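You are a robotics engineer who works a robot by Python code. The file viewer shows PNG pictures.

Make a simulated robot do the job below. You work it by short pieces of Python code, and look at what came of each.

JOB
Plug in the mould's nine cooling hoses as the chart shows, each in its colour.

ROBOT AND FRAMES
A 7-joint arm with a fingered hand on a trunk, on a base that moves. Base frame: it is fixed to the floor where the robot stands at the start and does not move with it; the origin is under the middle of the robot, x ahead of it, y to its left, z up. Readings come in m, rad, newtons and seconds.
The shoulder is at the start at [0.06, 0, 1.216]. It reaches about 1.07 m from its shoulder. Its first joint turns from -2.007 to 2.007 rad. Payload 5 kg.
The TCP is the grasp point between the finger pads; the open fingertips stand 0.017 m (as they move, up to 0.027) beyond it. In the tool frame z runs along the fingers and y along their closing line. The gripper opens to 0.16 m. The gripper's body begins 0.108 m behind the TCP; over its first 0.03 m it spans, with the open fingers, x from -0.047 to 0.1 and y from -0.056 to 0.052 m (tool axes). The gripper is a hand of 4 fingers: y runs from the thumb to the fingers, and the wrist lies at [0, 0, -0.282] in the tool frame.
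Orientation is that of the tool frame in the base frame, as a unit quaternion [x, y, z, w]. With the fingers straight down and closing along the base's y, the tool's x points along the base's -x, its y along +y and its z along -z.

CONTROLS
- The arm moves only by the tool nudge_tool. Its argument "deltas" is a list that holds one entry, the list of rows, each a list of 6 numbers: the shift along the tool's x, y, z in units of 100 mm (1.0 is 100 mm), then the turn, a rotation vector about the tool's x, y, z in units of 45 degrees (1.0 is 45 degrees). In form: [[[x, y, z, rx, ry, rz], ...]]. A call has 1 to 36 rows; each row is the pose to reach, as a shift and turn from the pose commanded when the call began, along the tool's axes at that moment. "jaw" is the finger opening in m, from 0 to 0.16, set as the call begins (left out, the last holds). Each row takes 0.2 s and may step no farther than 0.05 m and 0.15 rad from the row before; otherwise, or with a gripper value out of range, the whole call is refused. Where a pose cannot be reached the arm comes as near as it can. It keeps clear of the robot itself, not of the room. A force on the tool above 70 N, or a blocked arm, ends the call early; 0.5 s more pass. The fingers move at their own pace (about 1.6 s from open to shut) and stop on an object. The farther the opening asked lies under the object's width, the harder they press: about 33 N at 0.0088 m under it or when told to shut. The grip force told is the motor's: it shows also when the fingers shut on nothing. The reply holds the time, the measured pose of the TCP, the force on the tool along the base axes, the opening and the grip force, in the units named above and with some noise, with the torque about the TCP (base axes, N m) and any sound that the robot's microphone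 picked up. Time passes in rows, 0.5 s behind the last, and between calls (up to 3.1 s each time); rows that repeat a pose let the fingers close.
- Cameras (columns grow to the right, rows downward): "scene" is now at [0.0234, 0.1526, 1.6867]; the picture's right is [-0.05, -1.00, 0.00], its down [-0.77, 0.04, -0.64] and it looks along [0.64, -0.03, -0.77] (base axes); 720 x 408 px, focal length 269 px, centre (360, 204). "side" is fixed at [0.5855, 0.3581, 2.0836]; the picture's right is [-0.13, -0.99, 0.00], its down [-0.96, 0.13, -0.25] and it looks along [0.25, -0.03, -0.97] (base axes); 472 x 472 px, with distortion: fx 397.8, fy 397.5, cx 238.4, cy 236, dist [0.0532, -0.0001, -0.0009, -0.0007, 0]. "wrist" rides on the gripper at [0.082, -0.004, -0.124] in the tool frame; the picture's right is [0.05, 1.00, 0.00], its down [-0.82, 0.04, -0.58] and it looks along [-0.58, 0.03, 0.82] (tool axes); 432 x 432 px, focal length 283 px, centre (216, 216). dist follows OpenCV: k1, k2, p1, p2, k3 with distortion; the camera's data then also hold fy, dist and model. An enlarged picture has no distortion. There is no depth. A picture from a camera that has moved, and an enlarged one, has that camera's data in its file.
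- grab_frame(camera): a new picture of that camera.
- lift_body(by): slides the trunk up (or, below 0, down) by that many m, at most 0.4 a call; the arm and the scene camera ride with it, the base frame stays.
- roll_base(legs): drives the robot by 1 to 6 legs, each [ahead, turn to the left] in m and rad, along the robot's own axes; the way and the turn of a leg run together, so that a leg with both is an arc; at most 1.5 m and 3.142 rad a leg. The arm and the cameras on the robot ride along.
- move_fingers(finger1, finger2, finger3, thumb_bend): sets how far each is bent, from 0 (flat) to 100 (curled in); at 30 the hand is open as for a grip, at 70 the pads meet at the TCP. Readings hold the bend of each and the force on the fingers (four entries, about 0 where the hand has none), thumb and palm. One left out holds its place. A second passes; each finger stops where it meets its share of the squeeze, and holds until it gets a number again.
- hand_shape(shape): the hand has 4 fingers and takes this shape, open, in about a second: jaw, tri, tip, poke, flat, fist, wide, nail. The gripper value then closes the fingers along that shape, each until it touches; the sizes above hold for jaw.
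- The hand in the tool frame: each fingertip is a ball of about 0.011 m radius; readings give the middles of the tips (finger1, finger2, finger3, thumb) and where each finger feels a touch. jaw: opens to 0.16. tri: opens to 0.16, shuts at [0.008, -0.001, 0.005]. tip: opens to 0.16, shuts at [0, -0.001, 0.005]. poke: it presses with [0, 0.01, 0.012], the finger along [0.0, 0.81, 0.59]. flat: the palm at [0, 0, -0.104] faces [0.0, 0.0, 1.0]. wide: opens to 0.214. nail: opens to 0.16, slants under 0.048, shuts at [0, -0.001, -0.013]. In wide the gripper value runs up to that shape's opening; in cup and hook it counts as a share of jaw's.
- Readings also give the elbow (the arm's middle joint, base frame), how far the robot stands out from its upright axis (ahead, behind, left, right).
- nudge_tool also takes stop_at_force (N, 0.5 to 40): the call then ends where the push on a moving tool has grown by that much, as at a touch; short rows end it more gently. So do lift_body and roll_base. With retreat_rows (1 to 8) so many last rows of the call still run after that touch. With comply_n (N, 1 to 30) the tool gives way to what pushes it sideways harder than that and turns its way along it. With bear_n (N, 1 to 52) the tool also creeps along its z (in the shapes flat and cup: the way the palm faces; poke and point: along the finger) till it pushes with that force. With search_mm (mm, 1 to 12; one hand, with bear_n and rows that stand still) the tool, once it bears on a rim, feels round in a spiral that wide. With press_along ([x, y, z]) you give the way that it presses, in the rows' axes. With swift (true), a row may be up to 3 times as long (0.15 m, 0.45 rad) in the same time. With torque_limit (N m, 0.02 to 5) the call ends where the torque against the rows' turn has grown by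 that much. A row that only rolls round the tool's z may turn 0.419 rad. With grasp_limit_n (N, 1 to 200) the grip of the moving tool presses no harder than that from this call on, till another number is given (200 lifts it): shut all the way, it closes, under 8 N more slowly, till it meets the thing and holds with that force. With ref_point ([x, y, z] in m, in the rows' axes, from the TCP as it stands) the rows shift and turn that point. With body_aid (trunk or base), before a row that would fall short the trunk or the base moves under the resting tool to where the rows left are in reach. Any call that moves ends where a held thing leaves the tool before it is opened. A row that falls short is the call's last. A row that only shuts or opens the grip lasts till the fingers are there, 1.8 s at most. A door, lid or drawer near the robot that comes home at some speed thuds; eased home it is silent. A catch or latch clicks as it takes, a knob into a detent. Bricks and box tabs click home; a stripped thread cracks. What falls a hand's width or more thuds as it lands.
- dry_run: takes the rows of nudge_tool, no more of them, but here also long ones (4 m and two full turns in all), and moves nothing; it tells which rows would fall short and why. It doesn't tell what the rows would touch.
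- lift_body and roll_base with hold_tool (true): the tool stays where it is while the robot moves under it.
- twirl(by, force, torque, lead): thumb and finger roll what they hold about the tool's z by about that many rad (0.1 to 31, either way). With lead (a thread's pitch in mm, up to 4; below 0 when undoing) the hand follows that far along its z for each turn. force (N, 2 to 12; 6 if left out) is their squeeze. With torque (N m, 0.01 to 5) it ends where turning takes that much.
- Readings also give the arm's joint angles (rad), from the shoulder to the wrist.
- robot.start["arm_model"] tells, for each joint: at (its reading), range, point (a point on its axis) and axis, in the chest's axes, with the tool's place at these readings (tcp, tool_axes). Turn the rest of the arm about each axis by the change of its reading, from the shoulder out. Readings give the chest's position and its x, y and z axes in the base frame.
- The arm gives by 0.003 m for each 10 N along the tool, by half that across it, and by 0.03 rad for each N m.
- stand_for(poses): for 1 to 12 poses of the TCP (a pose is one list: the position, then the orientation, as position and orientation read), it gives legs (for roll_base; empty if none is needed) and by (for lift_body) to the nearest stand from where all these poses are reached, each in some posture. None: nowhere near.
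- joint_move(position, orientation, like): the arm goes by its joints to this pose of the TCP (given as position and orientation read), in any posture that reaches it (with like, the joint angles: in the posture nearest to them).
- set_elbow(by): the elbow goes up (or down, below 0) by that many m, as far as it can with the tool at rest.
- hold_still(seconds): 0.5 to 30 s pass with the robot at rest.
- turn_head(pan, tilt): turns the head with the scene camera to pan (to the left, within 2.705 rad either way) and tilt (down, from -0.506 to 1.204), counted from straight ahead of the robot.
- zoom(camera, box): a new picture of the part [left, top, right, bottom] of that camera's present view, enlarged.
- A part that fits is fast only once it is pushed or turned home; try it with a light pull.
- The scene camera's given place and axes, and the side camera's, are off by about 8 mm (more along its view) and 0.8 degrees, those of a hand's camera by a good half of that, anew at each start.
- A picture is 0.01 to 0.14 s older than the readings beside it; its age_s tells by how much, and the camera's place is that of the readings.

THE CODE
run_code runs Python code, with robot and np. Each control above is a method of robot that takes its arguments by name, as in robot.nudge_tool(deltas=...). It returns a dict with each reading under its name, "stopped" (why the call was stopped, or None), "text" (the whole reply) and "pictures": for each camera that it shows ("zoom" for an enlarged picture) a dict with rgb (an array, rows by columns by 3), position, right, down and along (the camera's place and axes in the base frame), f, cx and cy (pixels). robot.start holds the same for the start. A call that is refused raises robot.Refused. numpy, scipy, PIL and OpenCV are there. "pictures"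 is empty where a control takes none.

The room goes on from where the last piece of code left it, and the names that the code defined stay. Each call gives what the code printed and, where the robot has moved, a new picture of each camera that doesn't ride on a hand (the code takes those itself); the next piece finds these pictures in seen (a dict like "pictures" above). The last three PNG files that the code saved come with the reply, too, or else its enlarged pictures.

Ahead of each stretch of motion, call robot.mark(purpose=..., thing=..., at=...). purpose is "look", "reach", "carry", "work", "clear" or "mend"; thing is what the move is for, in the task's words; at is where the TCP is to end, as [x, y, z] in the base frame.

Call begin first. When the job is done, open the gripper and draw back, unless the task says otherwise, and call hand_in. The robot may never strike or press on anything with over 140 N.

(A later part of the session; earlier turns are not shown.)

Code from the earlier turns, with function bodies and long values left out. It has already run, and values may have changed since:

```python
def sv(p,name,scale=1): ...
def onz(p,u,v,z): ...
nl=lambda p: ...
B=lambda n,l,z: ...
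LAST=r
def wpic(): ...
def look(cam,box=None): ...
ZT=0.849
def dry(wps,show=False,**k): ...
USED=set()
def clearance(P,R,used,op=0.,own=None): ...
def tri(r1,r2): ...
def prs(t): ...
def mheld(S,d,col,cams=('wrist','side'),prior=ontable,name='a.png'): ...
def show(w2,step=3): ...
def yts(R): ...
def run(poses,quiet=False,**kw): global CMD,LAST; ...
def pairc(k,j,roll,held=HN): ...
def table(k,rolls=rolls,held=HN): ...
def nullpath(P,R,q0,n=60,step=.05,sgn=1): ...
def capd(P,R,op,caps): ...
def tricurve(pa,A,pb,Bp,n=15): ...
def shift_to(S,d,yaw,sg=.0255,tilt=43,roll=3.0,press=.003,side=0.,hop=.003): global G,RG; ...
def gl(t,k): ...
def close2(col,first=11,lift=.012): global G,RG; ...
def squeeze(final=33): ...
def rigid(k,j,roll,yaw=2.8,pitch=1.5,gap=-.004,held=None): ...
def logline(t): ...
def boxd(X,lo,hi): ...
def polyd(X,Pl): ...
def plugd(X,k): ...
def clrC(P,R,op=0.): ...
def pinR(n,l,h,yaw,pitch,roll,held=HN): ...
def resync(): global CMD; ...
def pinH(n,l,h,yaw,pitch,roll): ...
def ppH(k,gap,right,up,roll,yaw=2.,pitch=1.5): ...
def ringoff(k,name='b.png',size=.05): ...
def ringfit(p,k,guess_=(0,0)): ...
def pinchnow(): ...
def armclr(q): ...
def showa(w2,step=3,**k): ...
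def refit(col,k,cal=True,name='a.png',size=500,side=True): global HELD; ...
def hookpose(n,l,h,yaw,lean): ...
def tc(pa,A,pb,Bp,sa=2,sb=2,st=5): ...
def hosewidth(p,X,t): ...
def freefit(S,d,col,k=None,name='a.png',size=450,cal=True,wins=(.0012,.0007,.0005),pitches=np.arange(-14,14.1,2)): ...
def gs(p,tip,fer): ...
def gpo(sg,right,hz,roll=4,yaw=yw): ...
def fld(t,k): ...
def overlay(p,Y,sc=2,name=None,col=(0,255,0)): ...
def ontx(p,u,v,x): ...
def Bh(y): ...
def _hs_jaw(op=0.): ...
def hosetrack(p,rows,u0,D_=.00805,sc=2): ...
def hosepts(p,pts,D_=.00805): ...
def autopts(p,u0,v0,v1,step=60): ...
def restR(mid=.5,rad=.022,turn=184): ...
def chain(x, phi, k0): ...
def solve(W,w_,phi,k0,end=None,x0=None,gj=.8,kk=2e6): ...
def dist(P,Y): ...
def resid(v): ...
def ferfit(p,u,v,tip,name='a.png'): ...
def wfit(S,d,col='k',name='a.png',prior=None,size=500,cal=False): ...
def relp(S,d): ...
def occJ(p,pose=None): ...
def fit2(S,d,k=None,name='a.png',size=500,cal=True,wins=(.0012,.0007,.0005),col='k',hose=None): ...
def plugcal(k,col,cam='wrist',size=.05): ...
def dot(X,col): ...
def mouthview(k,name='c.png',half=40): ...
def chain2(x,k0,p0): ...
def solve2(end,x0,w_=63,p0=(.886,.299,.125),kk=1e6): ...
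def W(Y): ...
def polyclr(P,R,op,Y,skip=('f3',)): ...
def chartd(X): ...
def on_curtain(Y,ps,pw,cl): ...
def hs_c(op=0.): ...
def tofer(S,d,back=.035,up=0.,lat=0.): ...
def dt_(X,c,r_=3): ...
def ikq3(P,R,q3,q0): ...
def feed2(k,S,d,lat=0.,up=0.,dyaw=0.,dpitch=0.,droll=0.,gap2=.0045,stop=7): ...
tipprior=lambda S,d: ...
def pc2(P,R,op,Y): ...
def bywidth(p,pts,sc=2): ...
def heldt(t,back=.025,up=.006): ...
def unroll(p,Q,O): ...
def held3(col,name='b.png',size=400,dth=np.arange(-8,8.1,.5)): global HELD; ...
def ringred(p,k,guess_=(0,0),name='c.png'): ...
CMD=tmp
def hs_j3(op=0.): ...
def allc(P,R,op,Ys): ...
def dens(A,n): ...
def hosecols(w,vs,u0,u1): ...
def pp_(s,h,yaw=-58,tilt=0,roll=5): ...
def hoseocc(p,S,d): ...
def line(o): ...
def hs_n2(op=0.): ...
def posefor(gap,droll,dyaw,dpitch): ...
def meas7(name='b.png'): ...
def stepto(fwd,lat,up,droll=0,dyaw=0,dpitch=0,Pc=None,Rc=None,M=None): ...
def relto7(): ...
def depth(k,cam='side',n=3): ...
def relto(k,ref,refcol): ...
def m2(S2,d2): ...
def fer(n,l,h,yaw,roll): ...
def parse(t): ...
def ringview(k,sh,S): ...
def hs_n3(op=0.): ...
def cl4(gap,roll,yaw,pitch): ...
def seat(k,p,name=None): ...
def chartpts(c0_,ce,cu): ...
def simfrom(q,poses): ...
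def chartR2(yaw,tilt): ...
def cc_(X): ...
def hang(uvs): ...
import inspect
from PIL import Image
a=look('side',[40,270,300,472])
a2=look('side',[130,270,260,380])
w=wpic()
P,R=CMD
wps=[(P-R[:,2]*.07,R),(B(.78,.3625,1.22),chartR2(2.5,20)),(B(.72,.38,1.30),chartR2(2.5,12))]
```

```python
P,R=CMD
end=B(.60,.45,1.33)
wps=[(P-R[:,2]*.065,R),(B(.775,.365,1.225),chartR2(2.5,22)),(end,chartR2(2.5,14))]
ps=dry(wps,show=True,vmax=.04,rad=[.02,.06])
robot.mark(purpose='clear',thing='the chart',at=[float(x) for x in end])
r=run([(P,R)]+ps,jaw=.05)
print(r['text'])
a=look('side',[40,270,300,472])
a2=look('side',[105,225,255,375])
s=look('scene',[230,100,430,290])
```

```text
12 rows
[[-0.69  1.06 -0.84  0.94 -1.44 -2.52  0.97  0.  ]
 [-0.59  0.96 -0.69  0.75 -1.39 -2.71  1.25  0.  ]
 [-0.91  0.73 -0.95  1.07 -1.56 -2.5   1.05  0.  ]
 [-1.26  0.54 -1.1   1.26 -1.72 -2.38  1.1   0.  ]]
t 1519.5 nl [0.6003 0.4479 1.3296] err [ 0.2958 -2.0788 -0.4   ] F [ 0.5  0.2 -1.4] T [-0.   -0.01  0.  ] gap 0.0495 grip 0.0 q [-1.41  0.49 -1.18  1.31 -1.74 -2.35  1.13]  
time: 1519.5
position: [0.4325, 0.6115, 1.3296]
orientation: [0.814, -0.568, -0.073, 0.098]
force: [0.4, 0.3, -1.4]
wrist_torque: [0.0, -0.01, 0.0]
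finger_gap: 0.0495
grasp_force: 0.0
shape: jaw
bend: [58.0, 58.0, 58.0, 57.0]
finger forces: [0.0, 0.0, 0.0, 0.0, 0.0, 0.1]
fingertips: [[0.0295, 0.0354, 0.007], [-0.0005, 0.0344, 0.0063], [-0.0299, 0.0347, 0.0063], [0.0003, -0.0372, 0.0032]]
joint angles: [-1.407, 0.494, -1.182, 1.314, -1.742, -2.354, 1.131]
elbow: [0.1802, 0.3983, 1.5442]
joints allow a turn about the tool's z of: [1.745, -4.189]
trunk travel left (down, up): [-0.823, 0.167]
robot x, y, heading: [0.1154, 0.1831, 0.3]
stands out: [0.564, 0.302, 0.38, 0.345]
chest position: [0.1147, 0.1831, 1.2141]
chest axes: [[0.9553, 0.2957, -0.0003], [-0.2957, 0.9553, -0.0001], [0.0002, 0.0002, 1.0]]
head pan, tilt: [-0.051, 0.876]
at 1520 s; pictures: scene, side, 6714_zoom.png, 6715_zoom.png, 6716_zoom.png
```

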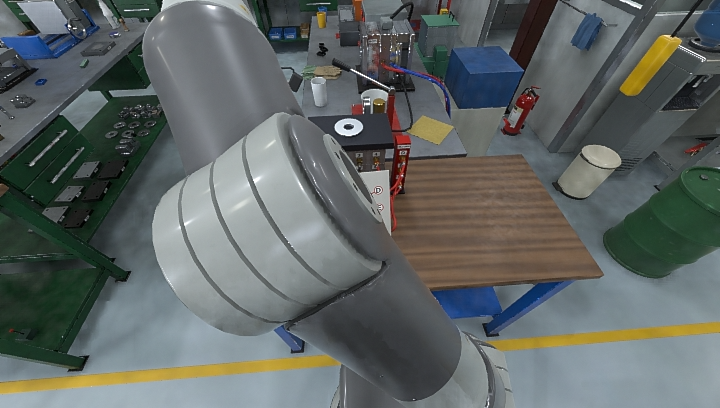

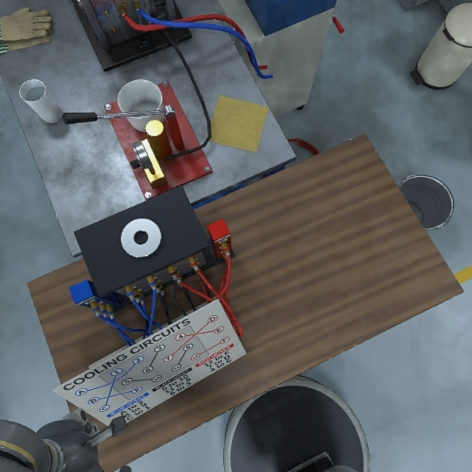

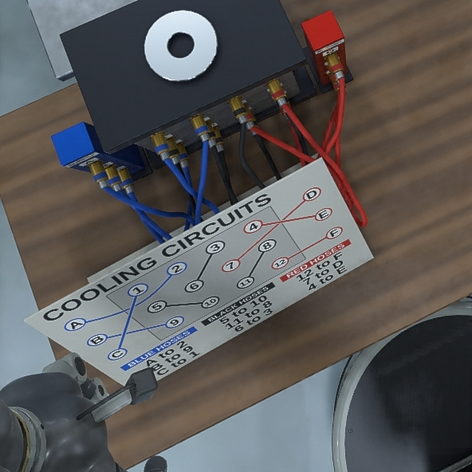

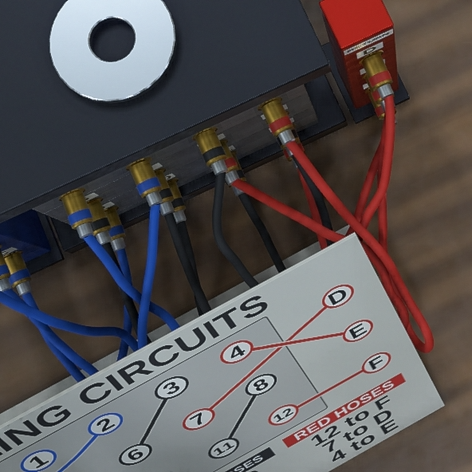

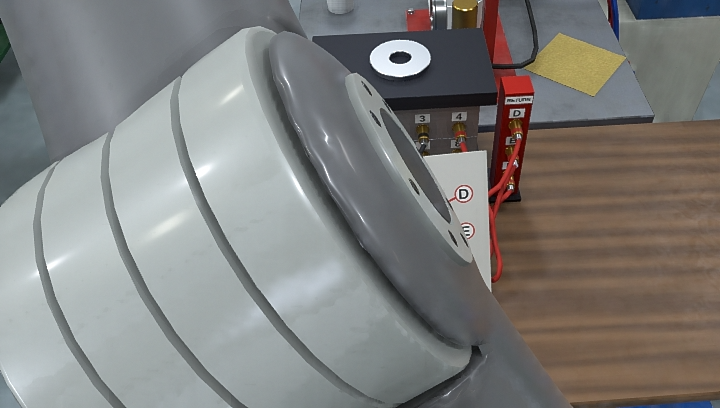

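```python
for nm,(p,u,v,z) in dict(br=(a,373,258,0.003),tr=(a,319,158,0.26),tl=(a,23,320,.26),bl=(a,122,386,.003)).items():
    print(nm,nl(onz(p,u,v,ZT+z)))
for k in ['A','B','C','D','E','F']+[str(i) for i in range(1,13)]:
    try: print(k,depth(k))
    except Exception as e: print(k,'err',e)
z1=look('side',[75,275,135,335]);z2=look('side',[120,265,180,325]);z3=look('side',[175,230,245,300])
for i,z in enumerate((z1,z2,z3)): Image.fromarray(z['rgb']).resize((944,944),Image.LANCZOS).save(f'f{i}.png')
```

```text
br [0.6309 0.1532 0.852 ]
tr [0.7848 0.1628 1.109 ]
tl [0.762  0.5822 1.109 ]
bl [0.6276 0.5876 0.852 ]
A [0.15 0.2 ]
B [1.75 1.8 ]
C [0.8  0.88]
D [0.4  0.45]
E [-1.05 -0.17]
F [1.07 0.73]
1 [0.25 0.35]
2 [0.45 0.55]
3 [-0.45 -0.65]
4 [0.25 0.3 ]
5 [1.3  1.08]
6 [0.85 0.68]
7 [-1.82 -0.1 ]
8 [-1.1  1.9]
9 [0.8 0.8]
10 [1.   0.88]
11 [-0.6   1.25]
12 [-1.95  0.77]
at 1520 s; pictures: f0.png, f1.png, f2.png
```

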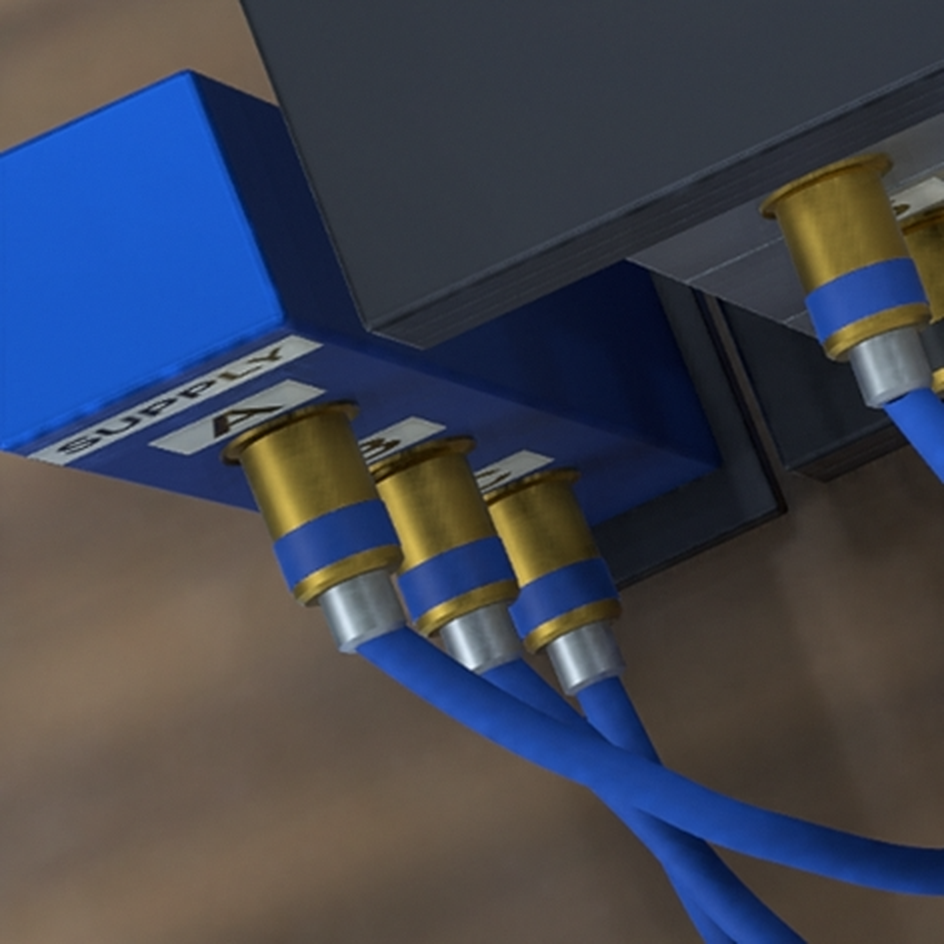

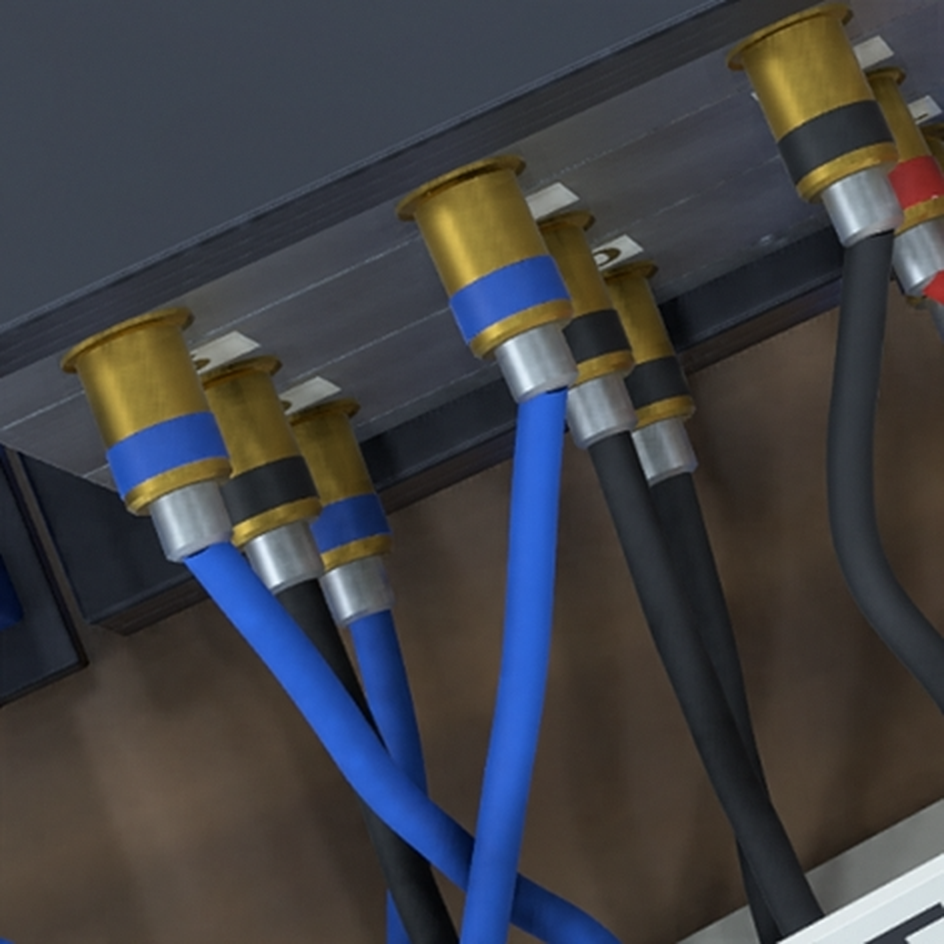

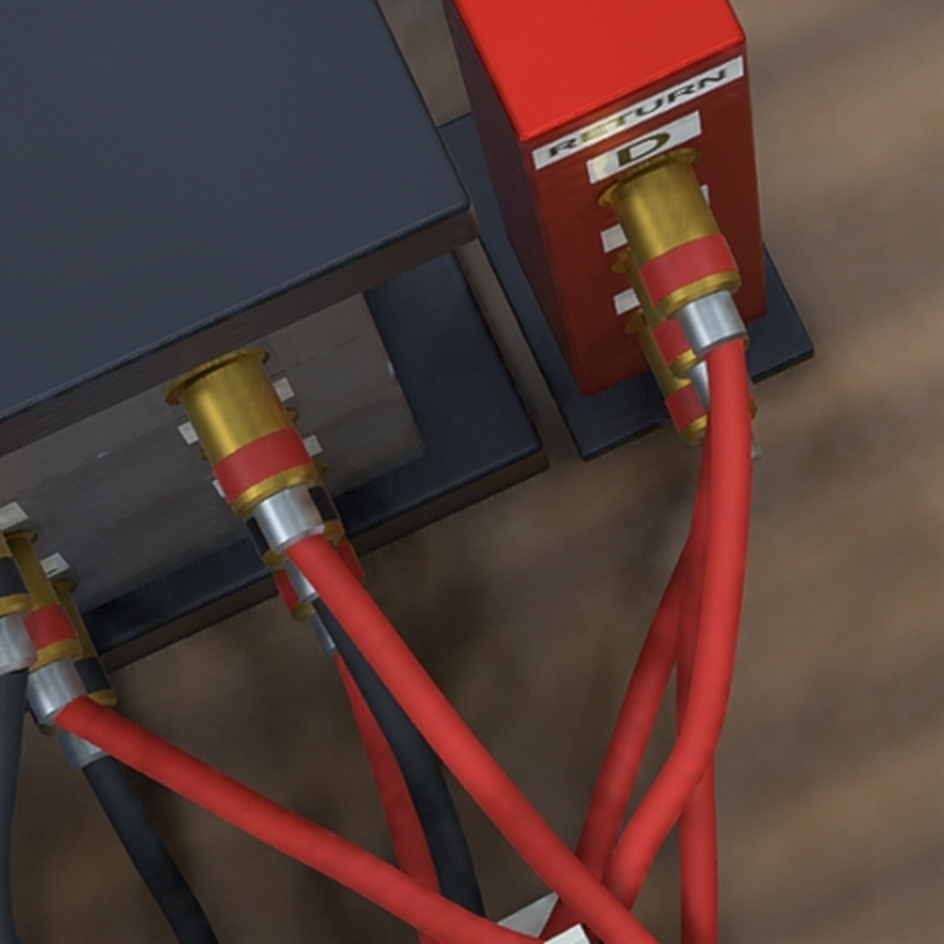

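Request:
hand_in()

```text
Handed in.
```

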